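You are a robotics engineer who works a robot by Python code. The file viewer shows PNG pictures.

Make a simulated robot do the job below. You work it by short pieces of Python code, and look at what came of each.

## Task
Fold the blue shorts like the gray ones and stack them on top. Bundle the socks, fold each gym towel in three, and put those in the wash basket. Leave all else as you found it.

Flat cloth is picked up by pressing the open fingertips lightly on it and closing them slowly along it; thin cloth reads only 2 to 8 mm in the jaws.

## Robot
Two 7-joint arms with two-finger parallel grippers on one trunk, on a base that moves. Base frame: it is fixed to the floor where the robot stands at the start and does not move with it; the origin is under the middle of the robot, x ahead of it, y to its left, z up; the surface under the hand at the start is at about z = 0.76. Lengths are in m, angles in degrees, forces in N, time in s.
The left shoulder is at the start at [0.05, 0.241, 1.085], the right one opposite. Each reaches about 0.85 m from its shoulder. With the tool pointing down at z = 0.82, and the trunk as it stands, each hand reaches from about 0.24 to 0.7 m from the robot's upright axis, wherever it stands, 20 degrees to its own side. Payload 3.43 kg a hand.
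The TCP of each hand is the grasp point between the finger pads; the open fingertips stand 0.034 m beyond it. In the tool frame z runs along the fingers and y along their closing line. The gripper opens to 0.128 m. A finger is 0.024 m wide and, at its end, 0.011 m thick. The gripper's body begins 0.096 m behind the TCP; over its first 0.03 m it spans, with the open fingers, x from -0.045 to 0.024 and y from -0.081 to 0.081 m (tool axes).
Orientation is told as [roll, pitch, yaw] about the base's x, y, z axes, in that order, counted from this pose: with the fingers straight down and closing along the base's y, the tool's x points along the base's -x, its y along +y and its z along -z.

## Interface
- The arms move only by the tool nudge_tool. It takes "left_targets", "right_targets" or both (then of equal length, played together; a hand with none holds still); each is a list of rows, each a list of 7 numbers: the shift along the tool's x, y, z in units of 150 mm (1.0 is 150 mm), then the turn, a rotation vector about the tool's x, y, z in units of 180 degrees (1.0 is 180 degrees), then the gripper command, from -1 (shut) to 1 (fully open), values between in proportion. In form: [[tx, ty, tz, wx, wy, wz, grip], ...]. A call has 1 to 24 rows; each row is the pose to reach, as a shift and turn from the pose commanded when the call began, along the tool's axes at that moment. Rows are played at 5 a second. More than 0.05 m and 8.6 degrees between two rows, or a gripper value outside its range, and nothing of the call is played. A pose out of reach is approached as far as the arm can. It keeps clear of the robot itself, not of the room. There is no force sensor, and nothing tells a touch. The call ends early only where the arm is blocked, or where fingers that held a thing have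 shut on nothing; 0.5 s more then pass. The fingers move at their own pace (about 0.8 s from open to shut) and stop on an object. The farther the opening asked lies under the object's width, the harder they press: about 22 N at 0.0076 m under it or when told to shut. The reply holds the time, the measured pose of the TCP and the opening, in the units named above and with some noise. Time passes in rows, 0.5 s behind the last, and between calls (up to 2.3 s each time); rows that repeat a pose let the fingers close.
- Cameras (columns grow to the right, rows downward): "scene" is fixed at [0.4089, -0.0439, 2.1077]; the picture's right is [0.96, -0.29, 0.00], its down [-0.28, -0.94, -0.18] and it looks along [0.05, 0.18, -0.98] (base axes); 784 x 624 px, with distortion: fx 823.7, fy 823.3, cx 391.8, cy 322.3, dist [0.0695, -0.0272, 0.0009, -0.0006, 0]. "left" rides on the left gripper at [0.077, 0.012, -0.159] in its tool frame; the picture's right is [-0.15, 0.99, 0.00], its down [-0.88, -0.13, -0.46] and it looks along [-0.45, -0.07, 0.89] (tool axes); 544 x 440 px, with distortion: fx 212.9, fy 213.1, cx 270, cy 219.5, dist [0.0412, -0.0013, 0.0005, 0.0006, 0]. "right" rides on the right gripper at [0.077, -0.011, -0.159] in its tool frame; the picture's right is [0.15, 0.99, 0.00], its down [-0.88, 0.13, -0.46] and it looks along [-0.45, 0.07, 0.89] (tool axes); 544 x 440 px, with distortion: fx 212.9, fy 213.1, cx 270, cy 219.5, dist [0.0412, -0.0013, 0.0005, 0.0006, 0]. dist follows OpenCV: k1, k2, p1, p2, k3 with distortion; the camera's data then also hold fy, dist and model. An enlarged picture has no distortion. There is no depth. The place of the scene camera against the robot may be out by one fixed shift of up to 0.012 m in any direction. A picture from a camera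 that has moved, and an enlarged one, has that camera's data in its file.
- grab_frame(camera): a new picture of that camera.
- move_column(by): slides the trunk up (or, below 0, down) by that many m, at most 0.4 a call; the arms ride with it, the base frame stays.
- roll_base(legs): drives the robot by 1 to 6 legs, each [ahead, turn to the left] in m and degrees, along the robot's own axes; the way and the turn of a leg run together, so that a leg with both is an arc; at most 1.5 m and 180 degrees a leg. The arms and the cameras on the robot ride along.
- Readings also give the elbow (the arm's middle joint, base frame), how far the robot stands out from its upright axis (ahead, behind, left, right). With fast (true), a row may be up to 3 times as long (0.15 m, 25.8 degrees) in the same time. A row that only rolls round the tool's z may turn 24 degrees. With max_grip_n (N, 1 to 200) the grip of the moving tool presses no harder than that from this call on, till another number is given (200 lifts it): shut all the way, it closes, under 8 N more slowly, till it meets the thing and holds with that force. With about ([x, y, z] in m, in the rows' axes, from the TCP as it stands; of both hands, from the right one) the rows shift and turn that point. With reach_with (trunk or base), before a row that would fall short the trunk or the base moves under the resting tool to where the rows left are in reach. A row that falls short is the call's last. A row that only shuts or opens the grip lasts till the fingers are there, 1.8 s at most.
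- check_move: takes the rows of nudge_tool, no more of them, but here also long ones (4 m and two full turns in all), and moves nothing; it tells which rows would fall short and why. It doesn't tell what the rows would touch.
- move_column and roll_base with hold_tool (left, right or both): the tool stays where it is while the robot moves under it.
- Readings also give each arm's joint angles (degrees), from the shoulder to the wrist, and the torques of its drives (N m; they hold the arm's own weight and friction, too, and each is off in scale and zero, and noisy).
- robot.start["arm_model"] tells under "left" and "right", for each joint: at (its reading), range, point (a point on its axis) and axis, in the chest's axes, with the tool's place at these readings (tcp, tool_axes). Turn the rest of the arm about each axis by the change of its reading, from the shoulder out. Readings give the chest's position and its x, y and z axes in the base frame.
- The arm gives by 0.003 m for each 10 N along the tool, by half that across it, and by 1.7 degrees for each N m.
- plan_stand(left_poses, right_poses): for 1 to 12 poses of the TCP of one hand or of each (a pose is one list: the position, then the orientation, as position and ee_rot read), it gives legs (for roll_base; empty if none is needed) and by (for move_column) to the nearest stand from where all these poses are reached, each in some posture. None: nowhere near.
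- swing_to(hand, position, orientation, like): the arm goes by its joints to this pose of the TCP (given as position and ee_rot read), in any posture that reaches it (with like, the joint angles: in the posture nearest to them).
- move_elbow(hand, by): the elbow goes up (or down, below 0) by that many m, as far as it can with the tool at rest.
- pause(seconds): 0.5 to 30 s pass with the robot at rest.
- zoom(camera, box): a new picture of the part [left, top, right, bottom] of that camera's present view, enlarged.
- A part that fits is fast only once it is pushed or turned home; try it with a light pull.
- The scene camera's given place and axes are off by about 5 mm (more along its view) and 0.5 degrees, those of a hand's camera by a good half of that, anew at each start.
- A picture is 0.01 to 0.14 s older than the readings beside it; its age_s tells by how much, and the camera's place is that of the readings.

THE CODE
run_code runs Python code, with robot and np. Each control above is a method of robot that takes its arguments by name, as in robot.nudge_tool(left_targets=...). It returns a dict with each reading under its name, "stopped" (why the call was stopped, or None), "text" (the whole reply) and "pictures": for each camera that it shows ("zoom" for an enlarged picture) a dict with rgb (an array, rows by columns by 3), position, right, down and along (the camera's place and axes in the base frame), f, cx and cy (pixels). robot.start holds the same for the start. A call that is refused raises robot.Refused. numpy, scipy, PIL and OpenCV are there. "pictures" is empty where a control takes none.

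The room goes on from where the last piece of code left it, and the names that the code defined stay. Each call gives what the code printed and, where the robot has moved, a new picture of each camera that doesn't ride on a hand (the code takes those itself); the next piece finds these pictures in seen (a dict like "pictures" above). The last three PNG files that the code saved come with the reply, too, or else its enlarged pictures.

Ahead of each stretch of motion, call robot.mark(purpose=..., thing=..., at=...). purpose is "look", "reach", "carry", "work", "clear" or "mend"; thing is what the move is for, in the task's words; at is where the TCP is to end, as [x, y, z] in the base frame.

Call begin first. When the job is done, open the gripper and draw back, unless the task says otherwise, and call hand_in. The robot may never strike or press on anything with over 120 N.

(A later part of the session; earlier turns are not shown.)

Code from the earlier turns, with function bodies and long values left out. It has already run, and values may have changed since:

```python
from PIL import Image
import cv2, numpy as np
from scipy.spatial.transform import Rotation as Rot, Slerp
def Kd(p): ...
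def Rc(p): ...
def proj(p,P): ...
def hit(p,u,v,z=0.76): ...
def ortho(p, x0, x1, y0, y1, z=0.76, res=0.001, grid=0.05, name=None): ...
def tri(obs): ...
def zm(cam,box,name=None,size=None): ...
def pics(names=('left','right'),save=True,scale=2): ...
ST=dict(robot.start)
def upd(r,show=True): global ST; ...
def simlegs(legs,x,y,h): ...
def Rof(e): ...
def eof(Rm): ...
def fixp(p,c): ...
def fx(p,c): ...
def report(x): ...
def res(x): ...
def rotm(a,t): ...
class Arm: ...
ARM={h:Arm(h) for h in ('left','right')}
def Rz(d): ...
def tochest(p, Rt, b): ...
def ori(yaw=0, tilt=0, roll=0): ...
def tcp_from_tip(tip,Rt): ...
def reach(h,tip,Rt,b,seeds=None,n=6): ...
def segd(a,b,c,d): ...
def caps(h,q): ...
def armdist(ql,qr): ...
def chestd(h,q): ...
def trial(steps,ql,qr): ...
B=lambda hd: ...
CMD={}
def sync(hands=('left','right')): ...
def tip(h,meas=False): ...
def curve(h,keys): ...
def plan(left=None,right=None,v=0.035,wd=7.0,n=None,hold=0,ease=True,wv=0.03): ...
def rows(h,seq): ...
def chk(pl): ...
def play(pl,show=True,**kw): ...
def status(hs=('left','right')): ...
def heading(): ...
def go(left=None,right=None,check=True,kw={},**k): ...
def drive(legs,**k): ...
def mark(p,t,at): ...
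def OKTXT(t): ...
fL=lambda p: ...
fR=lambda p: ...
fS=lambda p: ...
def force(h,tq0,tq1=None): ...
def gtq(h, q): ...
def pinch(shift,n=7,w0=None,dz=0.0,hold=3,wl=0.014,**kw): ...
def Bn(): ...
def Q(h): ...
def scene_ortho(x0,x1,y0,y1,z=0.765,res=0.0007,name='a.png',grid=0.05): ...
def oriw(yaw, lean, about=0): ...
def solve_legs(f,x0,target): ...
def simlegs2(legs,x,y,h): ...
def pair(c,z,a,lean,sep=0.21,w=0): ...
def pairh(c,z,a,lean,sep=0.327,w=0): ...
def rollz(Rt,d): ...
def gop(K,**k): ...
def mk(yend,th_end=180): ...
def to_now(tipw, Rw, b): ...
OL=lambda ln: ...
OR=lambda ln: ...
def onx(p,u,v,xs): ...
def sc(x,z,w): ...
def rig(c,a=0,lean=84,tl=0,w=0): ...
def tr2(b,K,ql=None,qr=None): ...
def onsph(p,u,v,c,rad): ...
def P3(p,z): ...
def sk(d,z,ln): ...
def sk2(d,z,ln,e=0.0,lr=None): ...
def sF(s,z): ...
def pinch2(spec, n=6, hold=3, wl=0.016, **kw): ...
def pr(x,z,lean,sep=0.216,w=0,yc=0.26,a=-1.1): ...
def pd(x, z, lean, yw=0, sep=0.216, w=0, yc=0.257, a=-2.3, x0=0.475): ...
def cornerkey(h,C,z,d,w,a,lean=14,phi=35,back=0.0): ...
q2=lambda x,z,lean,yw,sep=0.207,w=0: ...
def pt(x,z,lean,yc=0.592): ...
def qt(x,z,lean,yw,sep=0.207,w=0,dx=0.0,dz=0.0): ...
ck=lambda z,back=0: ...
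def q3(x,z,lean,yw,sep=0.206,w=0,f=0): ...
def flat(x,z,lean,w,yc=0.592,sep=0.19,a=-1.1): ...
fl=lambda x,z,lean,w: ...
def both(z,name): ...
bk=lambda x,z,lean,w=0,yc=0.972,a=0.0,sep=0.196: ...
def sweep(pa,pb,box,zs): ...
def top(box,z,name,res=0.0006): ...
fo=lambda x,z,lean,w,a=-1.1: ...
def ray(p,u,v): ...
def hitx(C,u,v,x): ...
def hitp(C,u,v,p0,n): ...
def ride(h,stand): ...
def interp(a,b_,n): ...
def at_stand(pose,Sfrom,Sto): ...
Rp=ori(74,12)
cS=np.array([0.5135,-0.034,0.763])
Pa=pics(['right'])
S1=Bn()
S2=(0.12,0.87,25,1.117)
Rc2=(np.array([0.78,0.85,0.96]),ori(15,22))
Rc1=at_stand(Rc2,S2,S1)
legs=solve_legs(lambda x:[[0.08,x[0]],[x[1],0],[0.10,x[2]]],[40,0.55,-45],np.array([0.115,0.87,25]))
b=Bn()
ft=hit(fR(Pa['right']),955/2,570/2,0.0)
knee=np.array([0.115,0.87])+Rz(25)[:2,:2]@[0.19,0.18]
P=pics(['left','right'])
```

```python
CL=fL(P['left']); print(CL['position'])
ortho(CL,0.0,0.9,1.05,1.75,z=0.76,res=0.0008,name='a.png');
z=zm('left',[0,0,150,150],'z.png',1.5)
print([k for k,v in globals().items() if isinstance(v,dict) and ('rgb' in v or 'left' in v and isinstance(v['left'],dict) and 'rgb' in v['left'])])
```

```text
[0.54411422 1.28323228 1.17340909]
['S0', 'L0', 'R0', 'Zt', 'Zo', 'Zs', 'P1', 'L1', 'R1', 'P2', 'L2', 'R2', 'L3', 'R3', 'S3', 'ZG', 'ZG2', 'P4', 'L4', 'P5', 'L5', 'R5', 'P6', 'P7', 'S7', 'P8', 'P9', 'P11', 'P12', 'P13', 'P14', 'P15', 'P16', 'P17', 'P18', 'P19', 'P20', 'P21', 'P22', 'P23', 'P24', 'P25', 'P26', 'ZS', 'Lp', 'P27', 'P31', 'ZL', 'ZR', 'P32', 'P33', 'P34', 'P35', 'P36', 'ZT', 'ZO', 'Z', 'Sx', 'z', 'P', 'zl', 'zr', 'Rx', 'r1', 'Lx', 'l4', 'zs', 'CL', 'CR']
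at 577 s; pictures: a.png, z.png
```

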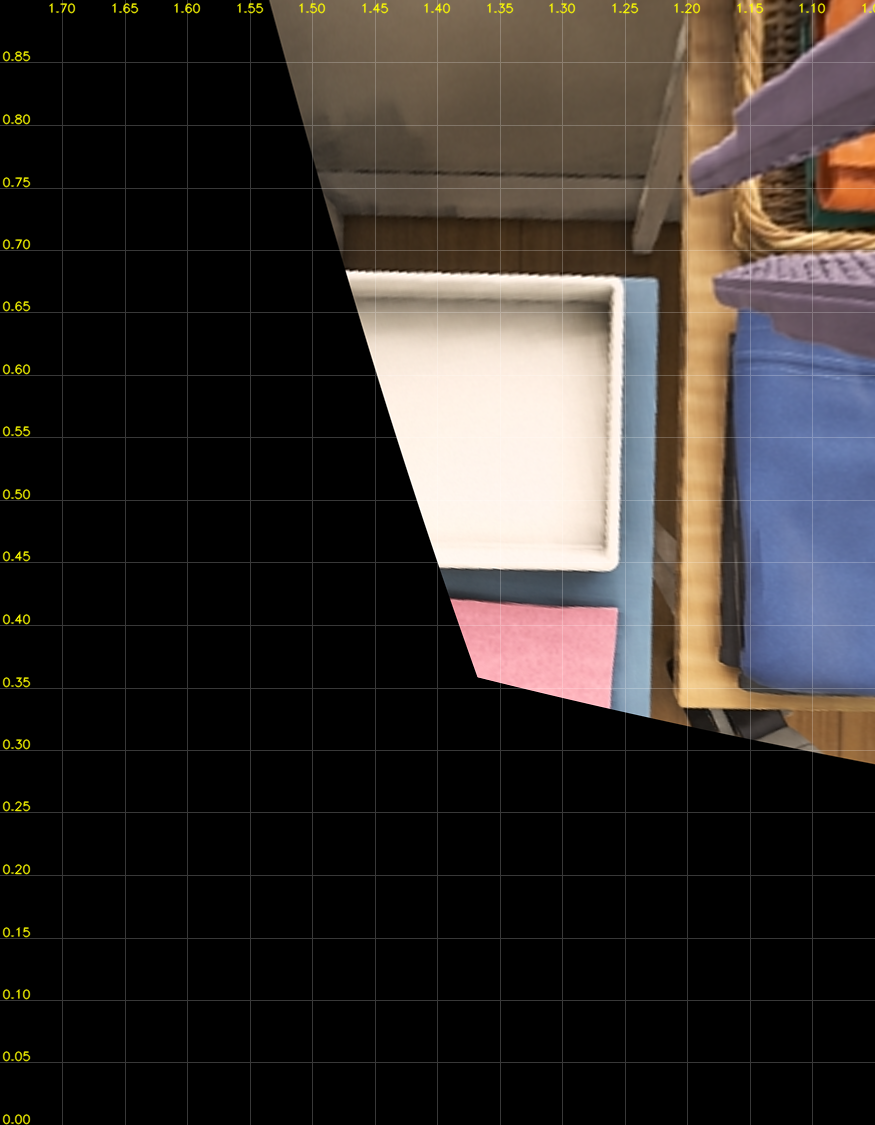

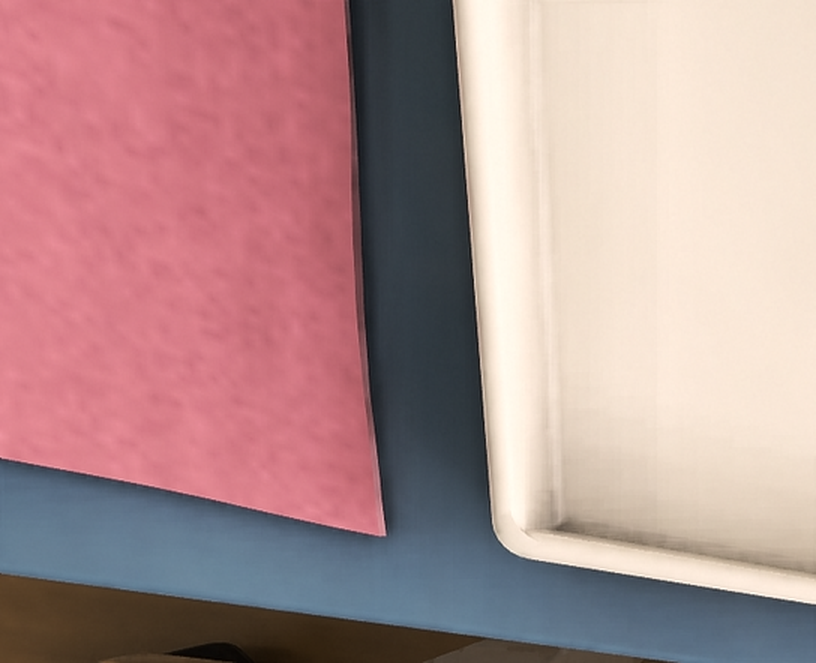

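```python
allp={}
for k,v in list(globals().items()):
    if isinstance(v,dict):
        if 'rgb' in v: allp[k]=v
        else:
            vv=v.get('pictures',v)
            if isinstance(vv,dict):
                for c in ('left','right'):
                    if isinstance(vv.get(c),dict) and 'rgb' in vv[c]: allp[k+c[0]]=vv[c]
pts=np.array([[x,y,0.76] for x in (0.3,0.1,-0.1,-0.3,-0.5) for y in (1.35,1.6)])
sel=[]
for k,p in allp.items():
    try:
        uv=proj(p,pts); H,W=p['rgb'].shape[:2]
        ok=(uv[:,0]>0)&(uv[:,0]<W)&(uv[:,1]>0)&(uv[:,1]<(H*0.66 if (W,H)==(544,440) else H))
        if ok.any(): print(k,ok.astype(int),np.round(p['position'],2)); sel.append((ok.sum(),k))
    except Exception as e: pass
sel=[k for n,k in sorted(sel,reverse=True)][:6]
ims=[cv2.resize(allp[k]['rgb'],(544,440)) for k in sel]
while len(ims)<6: ims.append(np.zeros((440,544,3),np.uint8))
Image.fromarray(np.vstack([np.hstack(ims[:3]),np.hstack(ims[3:])])).save('a.png'); print(sel)
```

```text
P4l [1 0 0 0 0 0 0 0 0 0] [0.3  1.   1.15]
L4 [1 0 0 0 0 0 0 0 0 0] [0.3  1.   1.15]
P16l [1 0 0 0 0 0 0 0 0 0] [0.15 1.11 1.27]
P16r [1 1 0 0 0 0 0 0 0 0] [0.43 0.88 1.27]
P17l [1 0 0 0 0 0 0 0 0 0] [0.15 1.11 1.27]
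P17r [1 1 0 0 0 0 0 0 0 0] [0.43 0.88 1.27]
P33r [1 0 0 0 0 0 0 0 0 0] [0.53 0.73 1.41]
P34r [1 0 1 0 1 0 1 0 0 0] [0.35 0.9  1.21]
P35r [1 0 1 0 1 0 1 1 1 1] [0.66 0.9  0.99]
P36r [1 0 0 0 0 0 0 0 0 0] [0.55 0.88 1.17]
['P35r', 'P34r', 'P17r', 'P16r', 'P4l', 'P36r']
at 577 s; pictures: a.png
```

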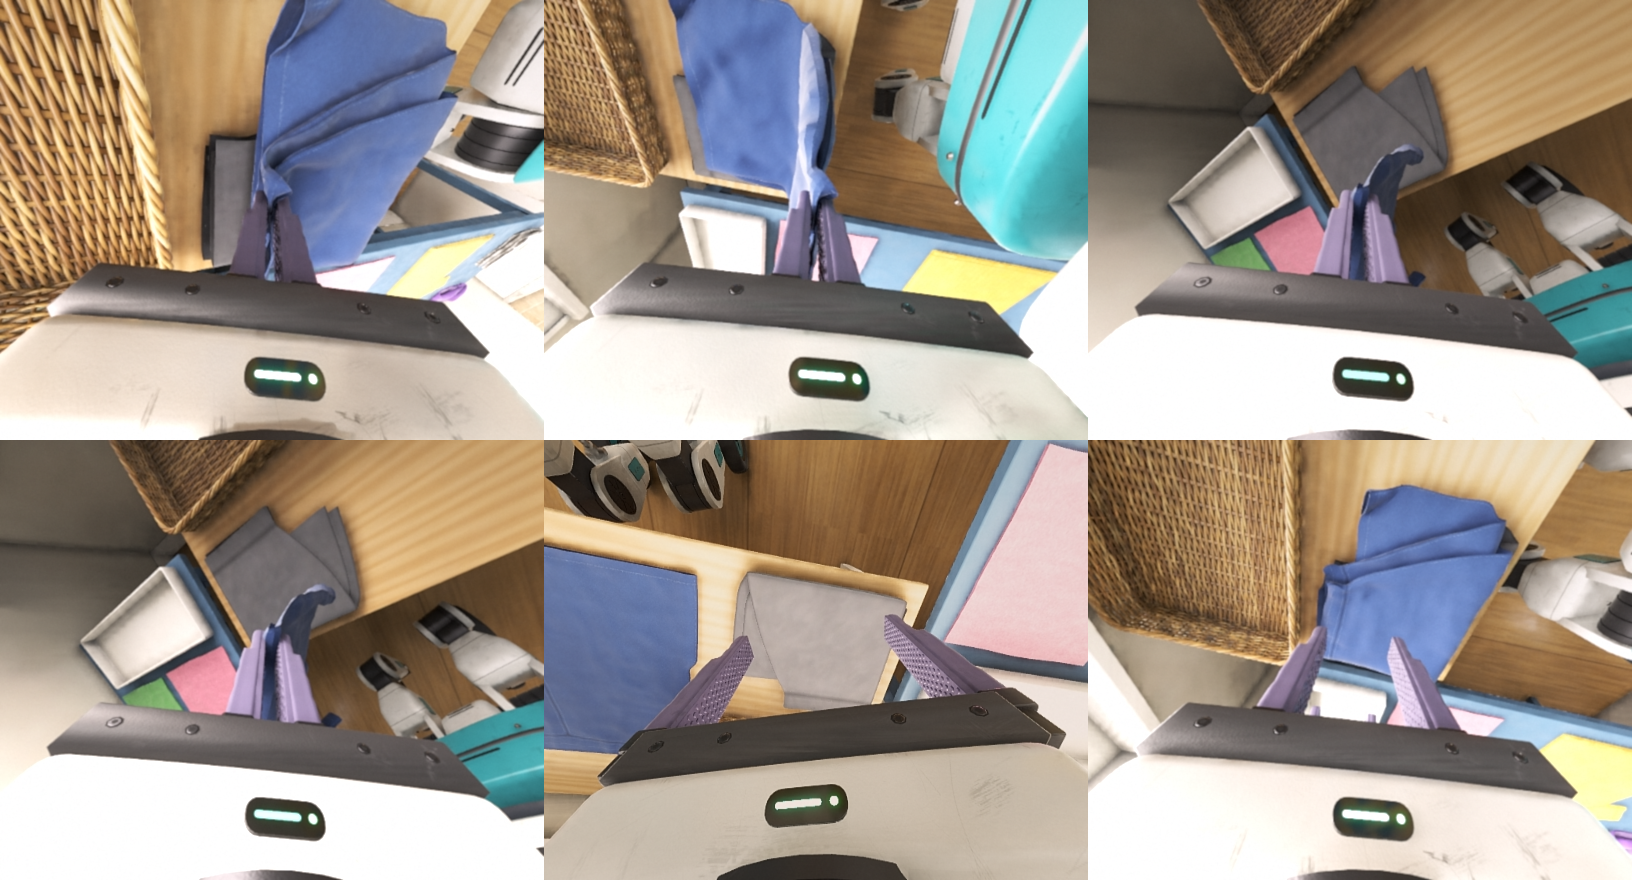

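```python
ims=[]
for k in ['P4l','P16r','P34r','P36r','P35r','P33r']:
    p=allp[k]; p=(fL if k[-1]=='l' else fR)(p)
    ortho(p,-0.8,0.8,1.1,2.0,z=0.75,res=0.002,grid=0.1,name='t.png'); ims.append(np.array(Image.open('t.png')))
import os; os.remove('t.png')
Image.fromarray(np.hstack(ims[:3])).save('a.png');Image.fromarray(np.hstack(ims[3:])).save('b.png')
Image.fromarray(np.hstack([cv2.resize(allp[k]['rgb'],(816,660),interpolation=cv2.INTER_CUBIC) for k in ['P35r','P4l']])).save('c.png')
```

```text
at 577 s; pictures: a.png, b.png, c.png
```

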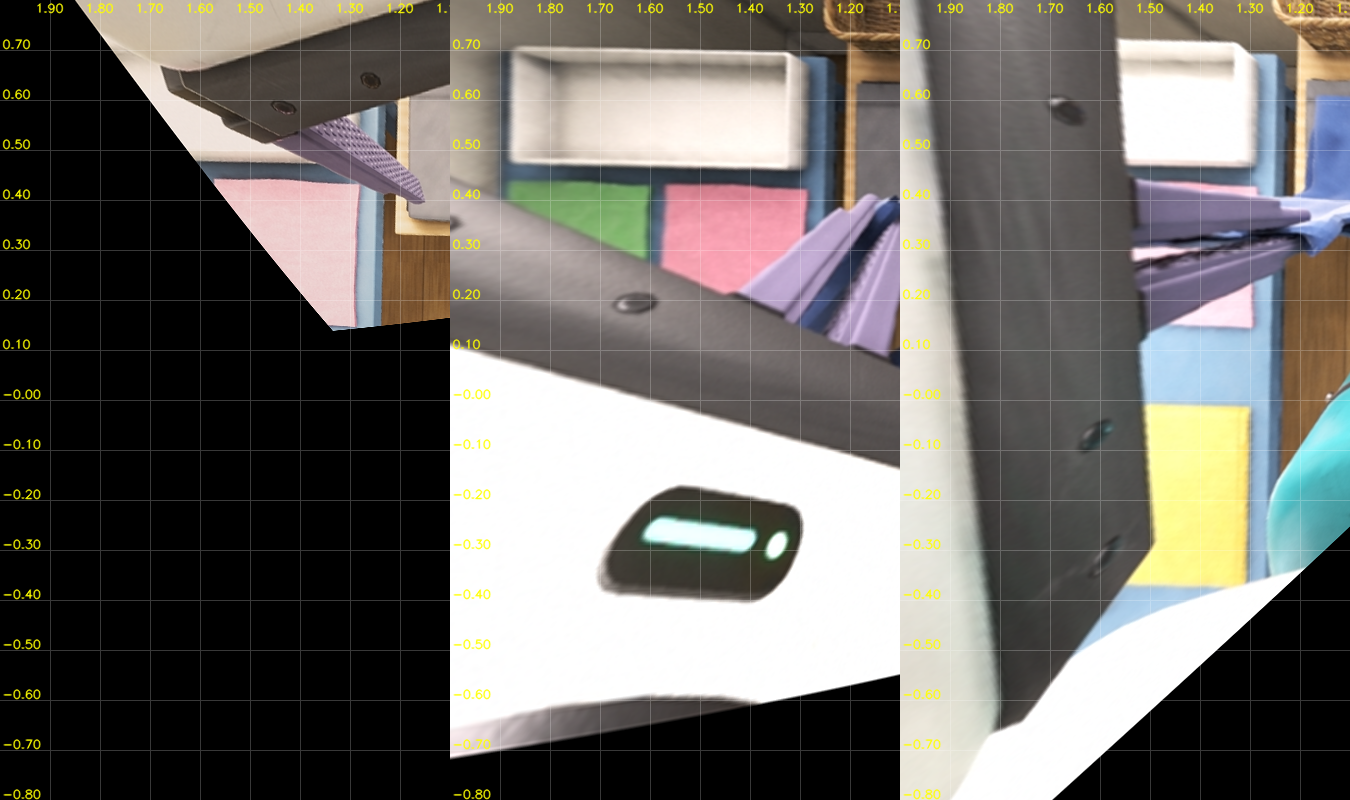

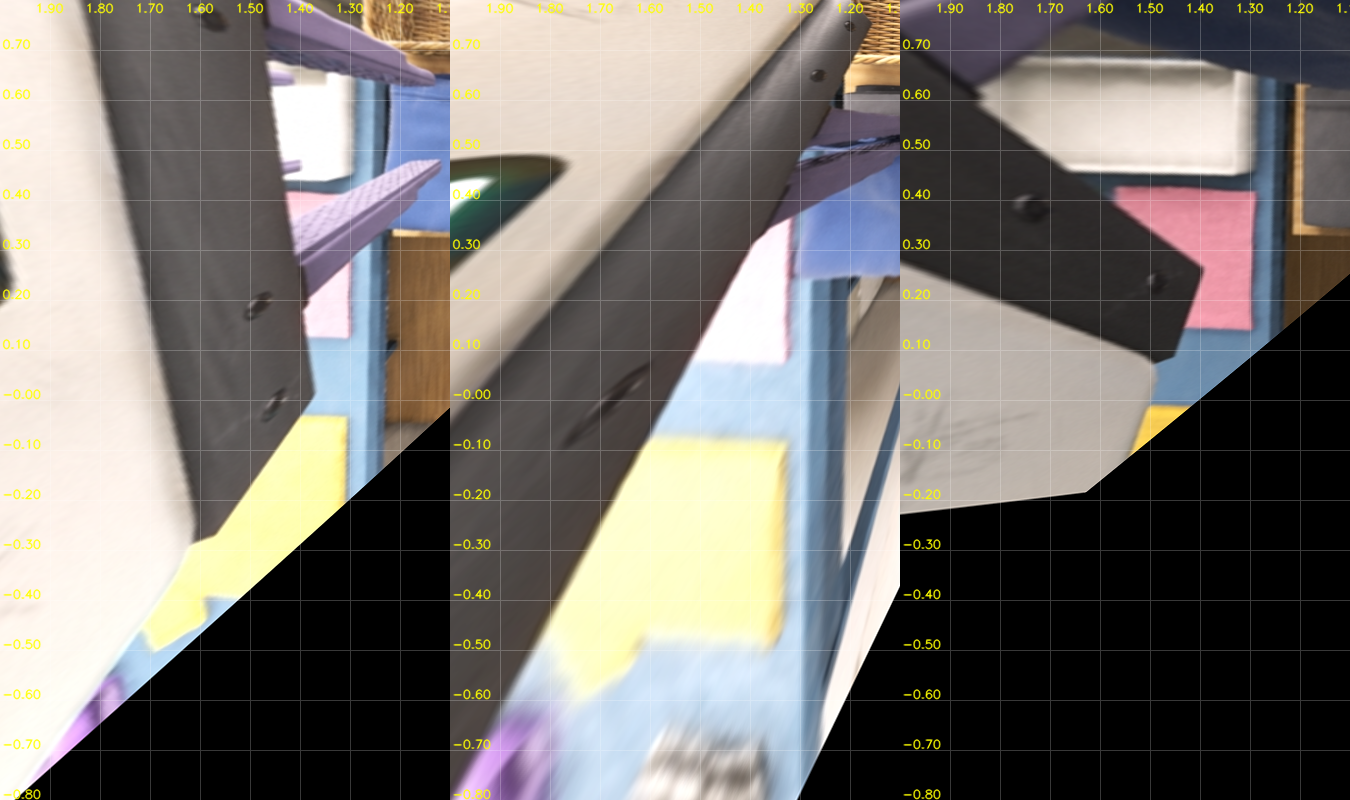

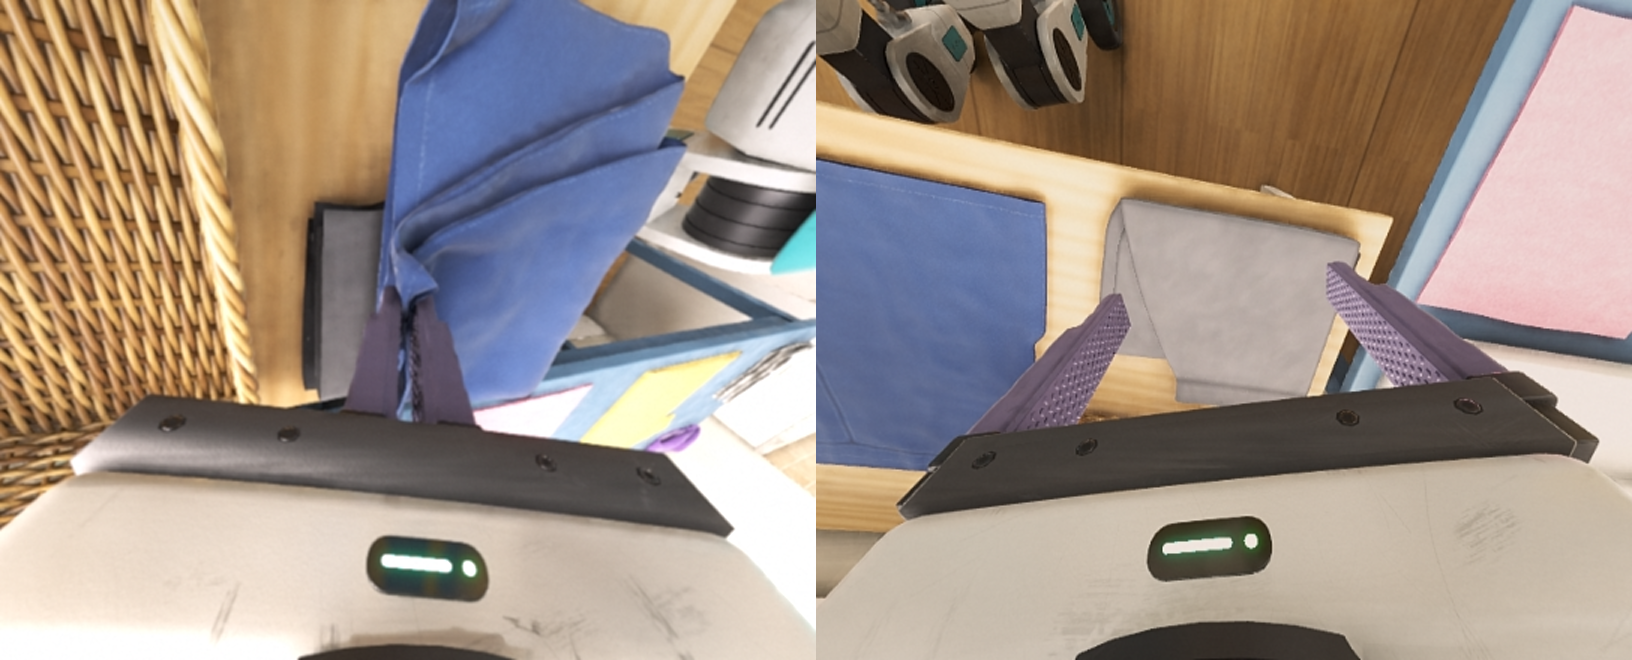

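```python
Rq=ori(0,28)
go(right=[(np.array([0.89,0.89,0.905]),ori(4,27),0.020),(np.array([0.942,0.90,0.835]),Rq,0.020),(np.array([0.945,0.90,0.784]),Rq,0.020)],v=0.024)
P=pics(['right'])
z=zm('right',[150,90,390,290],'z.png',1.5)
```

```text
right tip [0.9451 0.8996 0.784 ] err mm [ 0.1 -0.4  0. ] rot [0.0, -27.8, -0.1] w 0.0236 q [77, 16, -71, 28, 54, -63, 40] tq [17.37, 1.12, 3.17, 2.66, -0.23, 0.3, 0.19]
t 583.1 chest [0.1201, 0.8809, 1.1175] hd 24.5
at 584 s; pictures: scene, right.png, z.png
```

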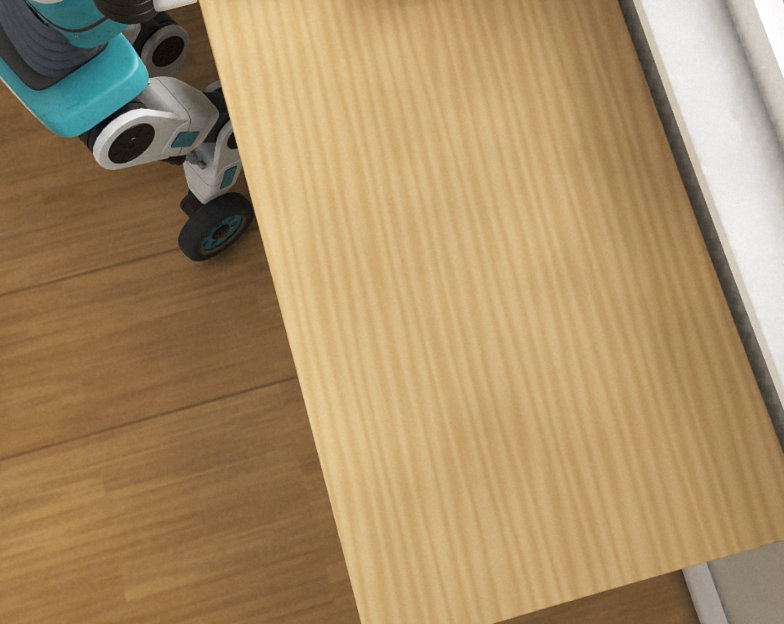

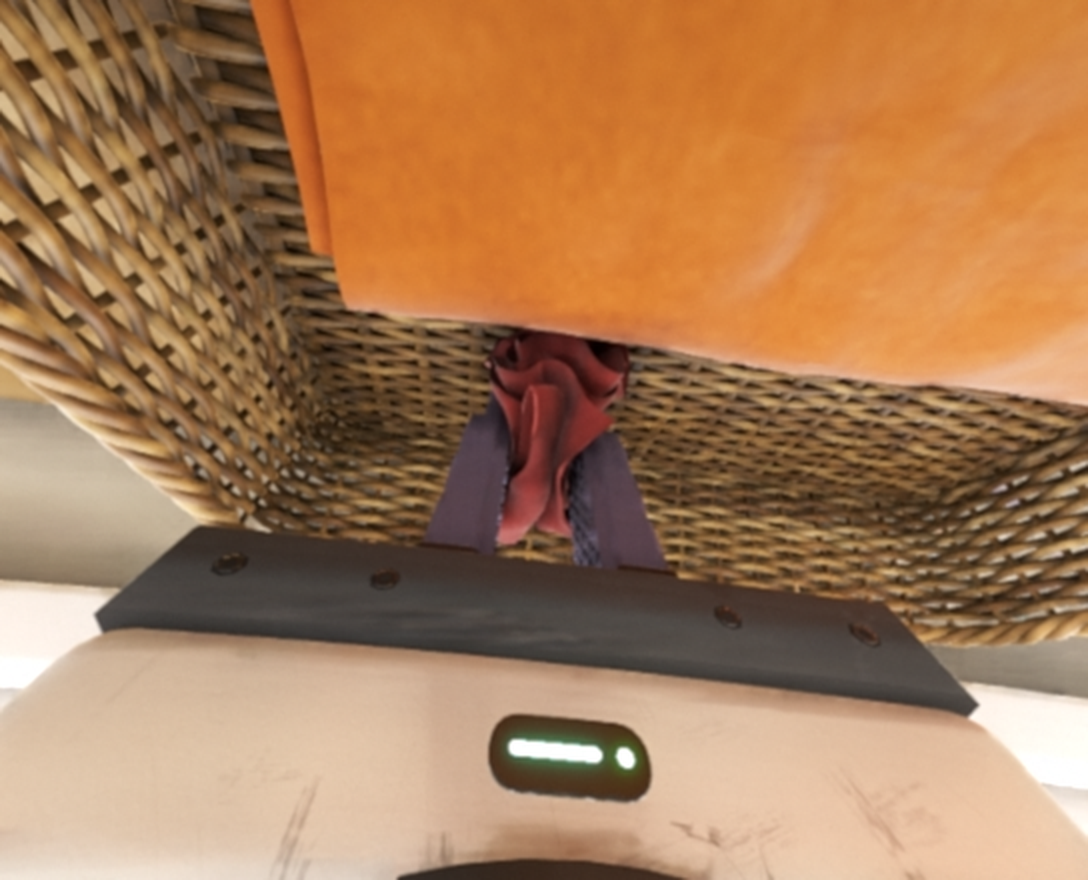

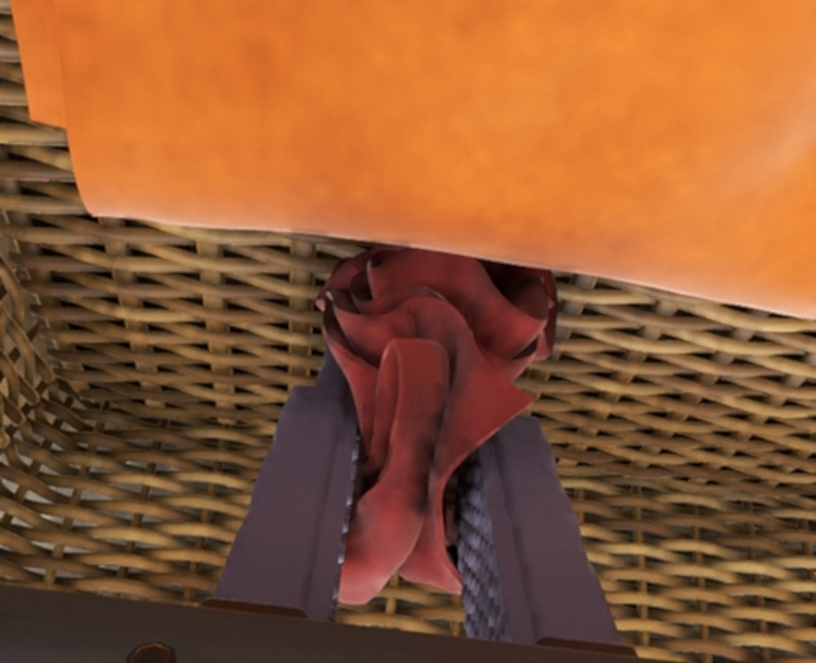

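```python
mark('clear','socks',[0.70,0.80,1.03])
go(right=[(np.array([0.945,0.90,0.779]),Rq,0.04),(np.array([0.944,0.90,0.784]),Rq,0.07),(np.array([0.939,0.90,0.797]),Rq,0.095)],n=5,ease=False)
P=pics(['right'])
z=zm('right',[150,90,390,290],'z.png',1.5)
```

```text
right tip [0.9392 0.8992 0.7969] err mm [ 0.2 -0.8 -0.1] rot [0.0, -28.0, 0.0] w 0.095 q [78, 20, -76, 35, 56, -65, 44] tq [18.39, 0.77, 4.16, 1.99, -0.3, 0.18, 0.08]
t 586.0 chest [0.1203, 0.881, 1.1168] hd 24.5
at 586 s; pictures: scene, right.png, z.png
```

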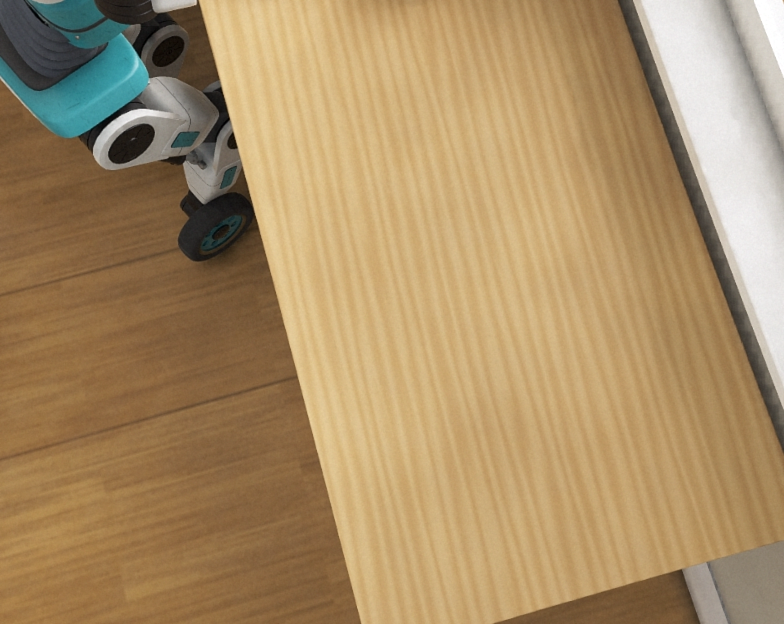

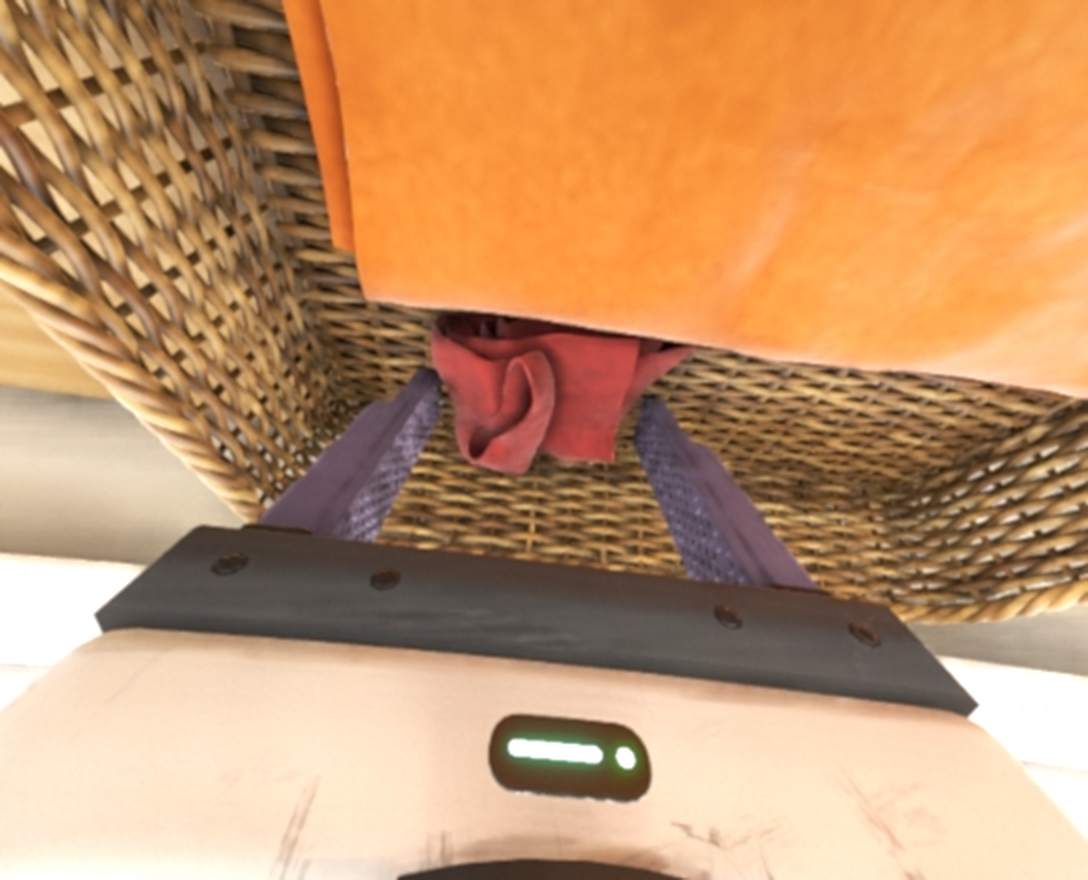

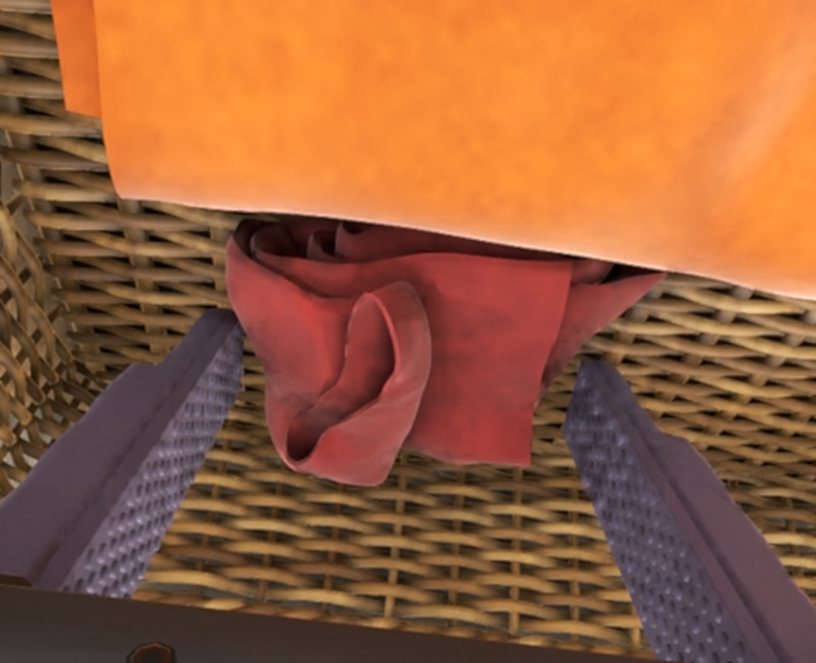

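```python
Pl=robot.grab_frame(camera='left')['pictures']['left']
RL0=CMD['left'][1]; tcp0=CMD['left'][0]
offp=RL0.T@(np.array(Pl['position'])-tcp0); offR=Rc(Pl)@RL0
def simcam(tipp,R_):
    p=dict(Pl); p['position']=tcp_from_tip(np.array(tipp,float),R_)+R_@offp; A=offR@R_.T
    p['right'],p['down'],p['along']=A; return p
pts=[[0.43,1.28,.75],[0.43,1.88,.75],[0.14,1.6,.75],[-0.2,1.5,.75],[-0.7,1.8,.75],[-0.7,1.4,.75],[-1.0,1.26,.75],[-1.0,1.9,.75]]
ql=np.array(ST['left_joint angles']);qr=np.array(ST['right_joint angles']); B=Bn()
Lk=(np.array(tip('left')),RL0); Rk=(np.array(tip('right')),CMD['right'][1])
for tp,yaw,lean,ab in [((0.28,1.42,1.13),-60,32,130),((0.25,1.42,1.13),-45,35,135),((0.2,1.45,1.15),-55,30,140)]:
    R_=oriw(yaw,lean,ab); print(tp,yaw,lean,ab,np.round(proj(simcam(tp,R_),pts)).astype(int).tolist())
    trial([(B,p,Rk) for p in interp(Lk,(np.array(tp),R_),3)],ql,qr)
```

```text
(0.28, 1.42, 1.13) -60 32 130 [[325, 293], [424, 76], [274, 142], [161, 135], [69, -3], [25, 110], [-58, 117], [10, -56]]
hd 24.5 L [0.51 1.29 1.04] [ 105   34  -78   89   87 -112  -39] 0.0 R [0.94 0.9  0.8 ] [ 78  19 -76  35  56 -65  44] 0.0 (np.float64(0.382), 'up', 'up') (np.float64(0.228), 'fore') (np.float64(0.214), 'fore') span 0.632
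hd 24.5 L [0.39 1.36 1.08] [ 134   42 -111   94  107 -112  -44] 0.0 R [0.94 0.9  0.8 ] [ 78  19 -76  35  56 -65  44] 0.0 (np.float64(0.382), 'up', 'up') (np.float64(0.208), 'fore') (np.float64(0.214), 'fore') span 0.767
hd 24.5 L [0.28 1.42 1.13] [ 161   40 -144   98  113 -112  -57] 0.006 R [0.94 0.9  0.8 ] [ 78  19 -76  35  56 -65  44] 0.0 (np.float64(0.382), 'up', 'up') (np.float64(0.19), 'fore') (np.float64(0.214), 'fore') span 0.903
(0.25, 1.42, 1.13) -45 35 135 [[304, 317], [442, 135], [290, 157], [180, 119], [123, -37], [43, 55], [-52, 37], [77, -105]]
hd 24.5 L [0.5  1.29 1.04] [ 107   35  -80   91   88 -112  -33] 0.0 R [0.94 0.9  0.8 ] [ 78  19 -76  35  56 -65  44] 0.0 (np.float64(0.382), 'up', 'up') (np.float64(0.223), 'fore') (np.float64(0.214), 'fore') span 0.638
hd 24.5 L [0.37 1.36 1.08] [ 138   42 -116   97  109 -112  -34] 0.0 R [0.94 0.9  0.8 ] [ 78  19 -76  35  56 -65  44] 0.0 (np.float64(0.382), 'up', 'up') (np.float64(0.2), 'fore') (np.float64(0.214), 'fore') span 0.781
hd 24.5 L [0.25 1.42 1.13] [ 164   43 -144  104  112 -112  -40] 0.029 R [0.94 0.9  0.8 ] [ 78  19 -76  35  56 -65  44] 0.0 (np.float64(0.382), 'up', 'up') (np.float64(0.185), 'fore') (np.float64(0.214), 'fore') span 0.925
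(0.2, 1.45, 1.15) -55 30 140 [[343, 312], [476, 101], [306, 157], [193, 138], [109, -15], [63, 100], [-14, 101], [52, -78]]
hd 24.5 L [0.48 1.3  1.04] [ 107   39  -79   93   91 -112  -38] 0.0 R [0.94 0.9  0.8 ] [ 78  19 -76  35  56 -65  44] 0.0 (np.float64(0.382), 'up', 'up') (np.float64(0.228), 'fore') (np.float64(0.214), 'fore') span 0.659
hd 24.5 L [0.34 1.38 1.1 ] [ 146   48 -121   98  112 -112  -46] 0.0 R [0.94 0.9  0.8 ] [ 78  19 -76  35  56 -65  44] 0.0 (np.float64(0.382), 'up', 'up') (np.float64(0.21), 'fore') (np.float64(0.214), 'fore') span 0.822
hd 24.5 L [0.2  1.45 1.15] [ 167   52 -144  101  107 -112  -58] 0.074 R [0.94 0.9  0.8 ] [ 78  19 -76  35  56 -65  44] 0.0 (np.float64(0.382), 'up', 'up') (np.float64(0.218), 'fore') (np.float64(0.214), 'fore') span 0.987
at 586 s; pictures: none, as the robot has not moved
```

```python
pts=np.array([[0.43,1.6,.75],[0.43,1.88,.75],[0.14,1.6,.75],[-0.2,1.5,.75],[-0.7,1.85,.75],[-0.7,1.35,.75],[-0.95,1.3,.75],[-0.95,1.9,.75]])
rs=np.random.RandomState(1); res=[]
A=ARM['left']
for i in range(6000):
    tp=np.array([rs.uniform(0.0,0.55),rs.uniform(1.3,1.7),rs.uniform(1.0,1.25)]); ab=rs.uniform(100,175); lean=rs.uniform(25,70); yaw=ab-180+rs.uniform(-70,40)
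    R_=oriw(yaw,lean,ab); uv=proj(simcam(tp,R_),pts)
    if not((uv[:,0]>10)&(uv[:,0]<534)&(uv[:,1]>8)&(uv[:,1]<255)).all(): continue
    p,Rr=tochest(tcp_from_tip(tp,R_),R_,B); q,e=A.ik(p,Rr,ql.astype(float))
    if e>1e-3: continue
    m=min((q-A.rng[:,0]).min(),(A.rng[:,1]-q).min())
    if m<8: continue
    res.append((np.abs(q-ql).sum()+200*np.linalg.norm(tp-Lk[0]),np.round(tp,2),round(yaw),round(lean),round(ab),np.round(q)))
res.sort(key=lambda r:r[0])
for r in res[:8]: print(r)
print(len(res))
```

```text
0
at 586 s; pictures: none, as the robot has not moved
```

```python
print(A.rng.tolist())
pts=np.array([[0.3,1.7,.75],[0.14,1.75,.75],[-0.2,1.5,.75],[-0.7,1.85,.75],[-0.7,1.35,.75],[-0.9,1.35,.75],[-0.9,1.85,.75]])
rs=np.random.RandomState(1); res=[]; nv=0
for i in range(12000):
    tp=np.array([rs.uniform(-0.1,0.6),rs.uniform(1.25,1.8),rs.uniform(1.0,1.35)]); ab=rs.uniform(100,185); lean=rs.uniform(25,80); yaw=rs.uniform(-180,180)
    R_=oriw(yaw,lean,ab); uv=proj(simcam(tp,R_),pts)
    if not((uv[:,0]>5)&(uv[:,0]<539)&(uv[:,1]>5)&(uv[:,1]<260)).all(): continue
    nv+=1
    if nv>700: break
    p,Rr=tochest(tcp_from_tip(tp,R_),R_,B); q,e=A.ik(p,Rr,ql.astype(float))
    if e>1e-3: continue
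    m=min((q-A.rng[:,0]).min(),(A.rng[:,1]-q).min())
    res.append((round(np.abs(q-ql).sum()+200*np.linalg.norm(tp-Lk[0])),round(m),np.round(tp,2),round(yaw),round(lean),round(ab),np.round(q)))
res.sort(key=lambda r:r[0])
for r in res[:12]: print(r)
print(nv,len(res))
```

```text
[[-66.0, 170.0], [-23.0, 147.0], [-147.0, 147.0], [2.0, 144.0], [-164.0, 164.0], [-115.0, 115.0], [-172.0, 172.0]]
(258, 3, array([0.49, 1.31, 1.07]), -80, 66, 112, array([ 128.,  -10., -142.,   69.,  106., -112.,  -59.]))
(290, 3, array([0.37, 1.28, 1.05]), -79, 72, 116, array([ 137.,   -7., -139.,  100.,  117., -112.,  -37.]))
(302, 3, array([0.35, 1.45, 1.1 ]), -89, 43, 126, array([ 142.,   32., -138.,   86.,  102., -112.,  -85.]))
(307, 3, array([0.48, 1.26, 1.08]), -109, 27, 139, array([ 132.,    5., -130.,   59.,  129., -112.,  -99.]))
(315, 3, array([0.31, 1.64, 1.02]), -60, 39, 151, array([ 109.,   38., -116.,   31.,   72., -112., -103.]))
(325, 3, array([0.3 , 1.65, 1.1 ]), -73, 37, 132, array([ 123.,   47., -115.,   50.,   69., -112., -109.]))
(336, 3, array([0.24, 1.33, 1.05]), -57, 57, 137, array([ 147.,   23., -142.,  117.,  123., -112.,  -25.]))
(372, 3, array([0.23, 1.7 , 1.09]), -72, 42, 145, array([ 115.,   47., -106.,   34.,   53., -112., -126.]))
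(383, 3, array([0.33, 1.61, 1.09]), -69, 30, 150, array([ 121.,   29., -139.,   23.,  100., -112., -116.]))
(385, 3, array([0.22, 1.32, 1.13]), -57, 72, 119, array([ 163.,   10., -141.,  129.,  123., -112.,  -20.]))
(407, 3, array([0.32, 1.53, 1.01]), 110, 46, 150, array([ 124.,   35., -142.,   67.,   97., -112.,   97.]))
(412, 3, array([0.35, 1.31, 1.04]), 95, 34, 157, array([ 136.,   28., -132.,   89.,  127., -112.,  112.]))
701 20
at 586 s; pictures: none, as the robot has not moved
```

```python
pts=np.array([[0.14,1.6,.75],[0.14,1.86,.75],[-0.2,1.5,.75],[-0.7,1.88,.75],[-0.7,1.33,.75],[-0.95,1.35,.75],[-0.95,1.85,.75]])
rs=np.random.RandomState(2); res=[]
Rb=Rz(B[2]); lo=np.maximum(A.rng[:,0]+10,ql-np.array([45,45,60,75,70,10,90])); hi=np.minimum(A.rng[:,1]-10,ql+np.array([45,75,60,30,70,90,90]))
for i in range(60000):
    q=rs.uniform(lo,hi); p,Rt=A.fk(q); p=Rb@p+[B[0],B[1],B[3]]; Rt=Rb@Rt; tp=p+0.034*Rt[:,2]
    if tp[2]<1.0 or tp[2]>1.35 or Rt[0,2]>0.1: continue
    uv=proj(simcam(tp,Rt),pts)
    if not((uv[:,0]>5)&(uv[:,0]<539)&(uv[:,1]>5)&(uv[:,1]<262)).all(): continue
    ang=np.degrees(Rot.from_matrix(Rt@RL0.T).magnitude())
    res.append((round(np.abs(q-ql).sum()+200*np.linalg.norm(tp-Lk[0])),np.round(tp,2),np.round(Rt[:,2],2),round(ang),np.round(q),Rt))
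res.sort(key=lambda r:r[0])
for r in res[:10]: print(r[:5])
print(len(res))
```

```text
0
at 586 s; pictures: none, as the robot has not moved
```

```python
def crop(k,box,s): 
    im=allp[k]['rgb'][box[1]:box[3],box[0]:box[2]]; return cv2.resize(im,None,fx=s,fy=s,interpolation=cv2.INTER_LANCZOS4)
a=crop('P35r',(374,200,544,330),5); b_=crop('P36r',(374,270,544,400),5)
Image.fromarray(np.hstack([a,b_])).save('a.png')
Image.fromarray(cv2.resize(Pa['right']['rgb'][240:440,400:544],None,fx=4,fy=4,interpolation=cv2.INTER_LANCZOS4)).save('b.png')
```

```text
at 586 s; pictures: a.png, b.png
```

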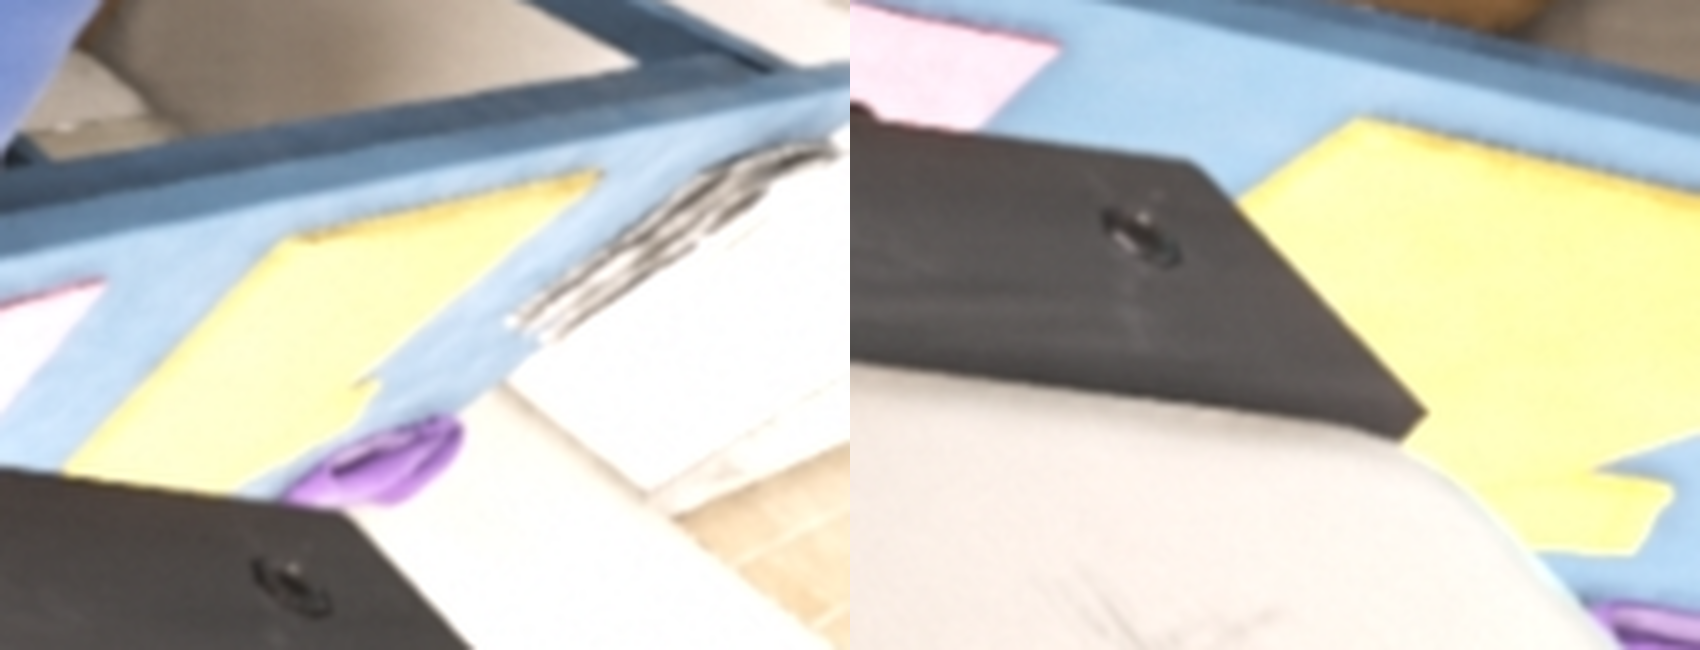

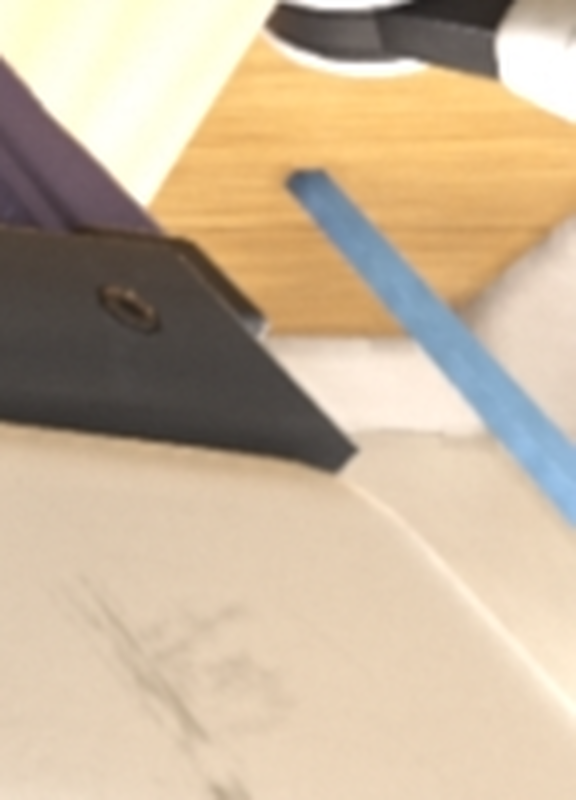

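```python
def chk(left=None,right=None,**k):
    pl=plan(left,right,**k)
    r=robot.check_move(**{h+'_targets':rows(h,[s[i] for i in np.unique(np.linspace(0,len(s)-1,min(len(s),24)).round().astype(int))]) for h,s in pl.items()}); return r['text']
pts=np.array([[0.43,1.6,.75],[0.14,1.6,.75],[0.14,1.86,.75],[-0.2,1.5,.75],[-0.62,1.83,.75],[-0.7,1.4,.75],[-0.85,1.3,.75],[-0.85,1.88,.75]])
for tp,yaw,lean,ab in [((0.35,1.45,1.10),-89,43,126),((0.36,1.48,1.12),-80,46,122),((0.33,1.55,1.12),-75,44,126),((0.40,1.42,1.12),-78,55,116)]:
    R_=oriw(yaw,lean,ab); print(tp,yaw,lean,ab,np.round(proj(simcam(tp,R_),pts)).astype(int).tolist())
    print(chk(left=[(np.array(tp),R_,0.10)],v=0.035))
```

```text
(0.35, 1.45, 1.1) -89 43 126 [[374, 161], [264, 177], [265, 94], [181, 216], [122, 149], [104, 242], [84, 263], [97, 148]]
every row is in reach
(0.36, 1.48, 1.12) -80 46 122 [[357, 202], [254, 198], [268, 122], [164, 221], [114, 144], [71, 235], [43, 254], [86, 137]]
every row is in reach
(0.33, 1.55, 1.12) -75 44 126 [[365, 230], [258, 213], [277, 131], [163, 226], [113, 135], [66, 229], [36, 246], [84, 124]]
every row is in reach
(0.4, 1.42, 1.12) -78 55 116 [[337, 209], [243, 205], [261, 141], [152, 226], [116, 156], [53, 239], [17, 258], [90, 150]]
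every row is in reach
at 586 s; pictures: scene
```

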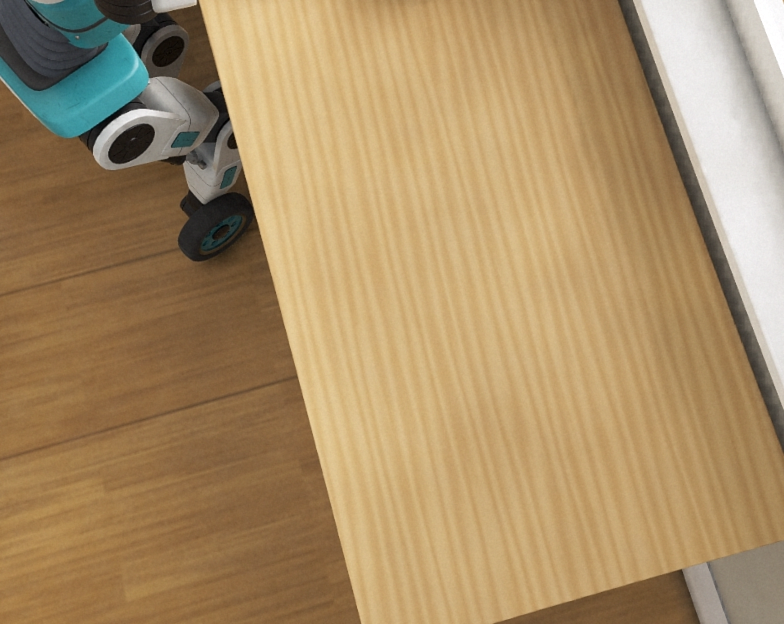

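```python
go(right=[(np.array([0.922,0.90,0.845]),Rq,0.105),(np.array([0.885,0.885,0.94]),ori(4,22),0.115)],v=0.026,kw=dict(max_grip_n=200))
P=pics(['right'])
uv=proj(fR(P['right']),[[0.94,0.90,0.79]])[0]; print(uv)
z=zm('right',[int(uv[0]-60),int(uv[1]-48),int(uv[0]+60),int(uv[1]+48)],'z.png',1.5)
ortho(fR(P['right']),0.66,1.04,0.76,1.19,z=0.79,res=0.0005,name='a.png');
```

```text
right tip [0.8848 0.8845 0.94  ] err mm [-0.2 -0.5 -0. ] rot [-0.1, -22.0, 4.1] w 0.114 q [89, 30, -71, 56, 63, -88, 43] tq [17.26, 0.09, 5.7, 1.76, -0.11, 0.12, 0.09]
t 588.4 chest [0.1201, 0.8809, 1.119] hd 24.5
[277.37756398 163.9375202 ]
at 588 s; pictures: scene, right.png, z.png, a.png
```

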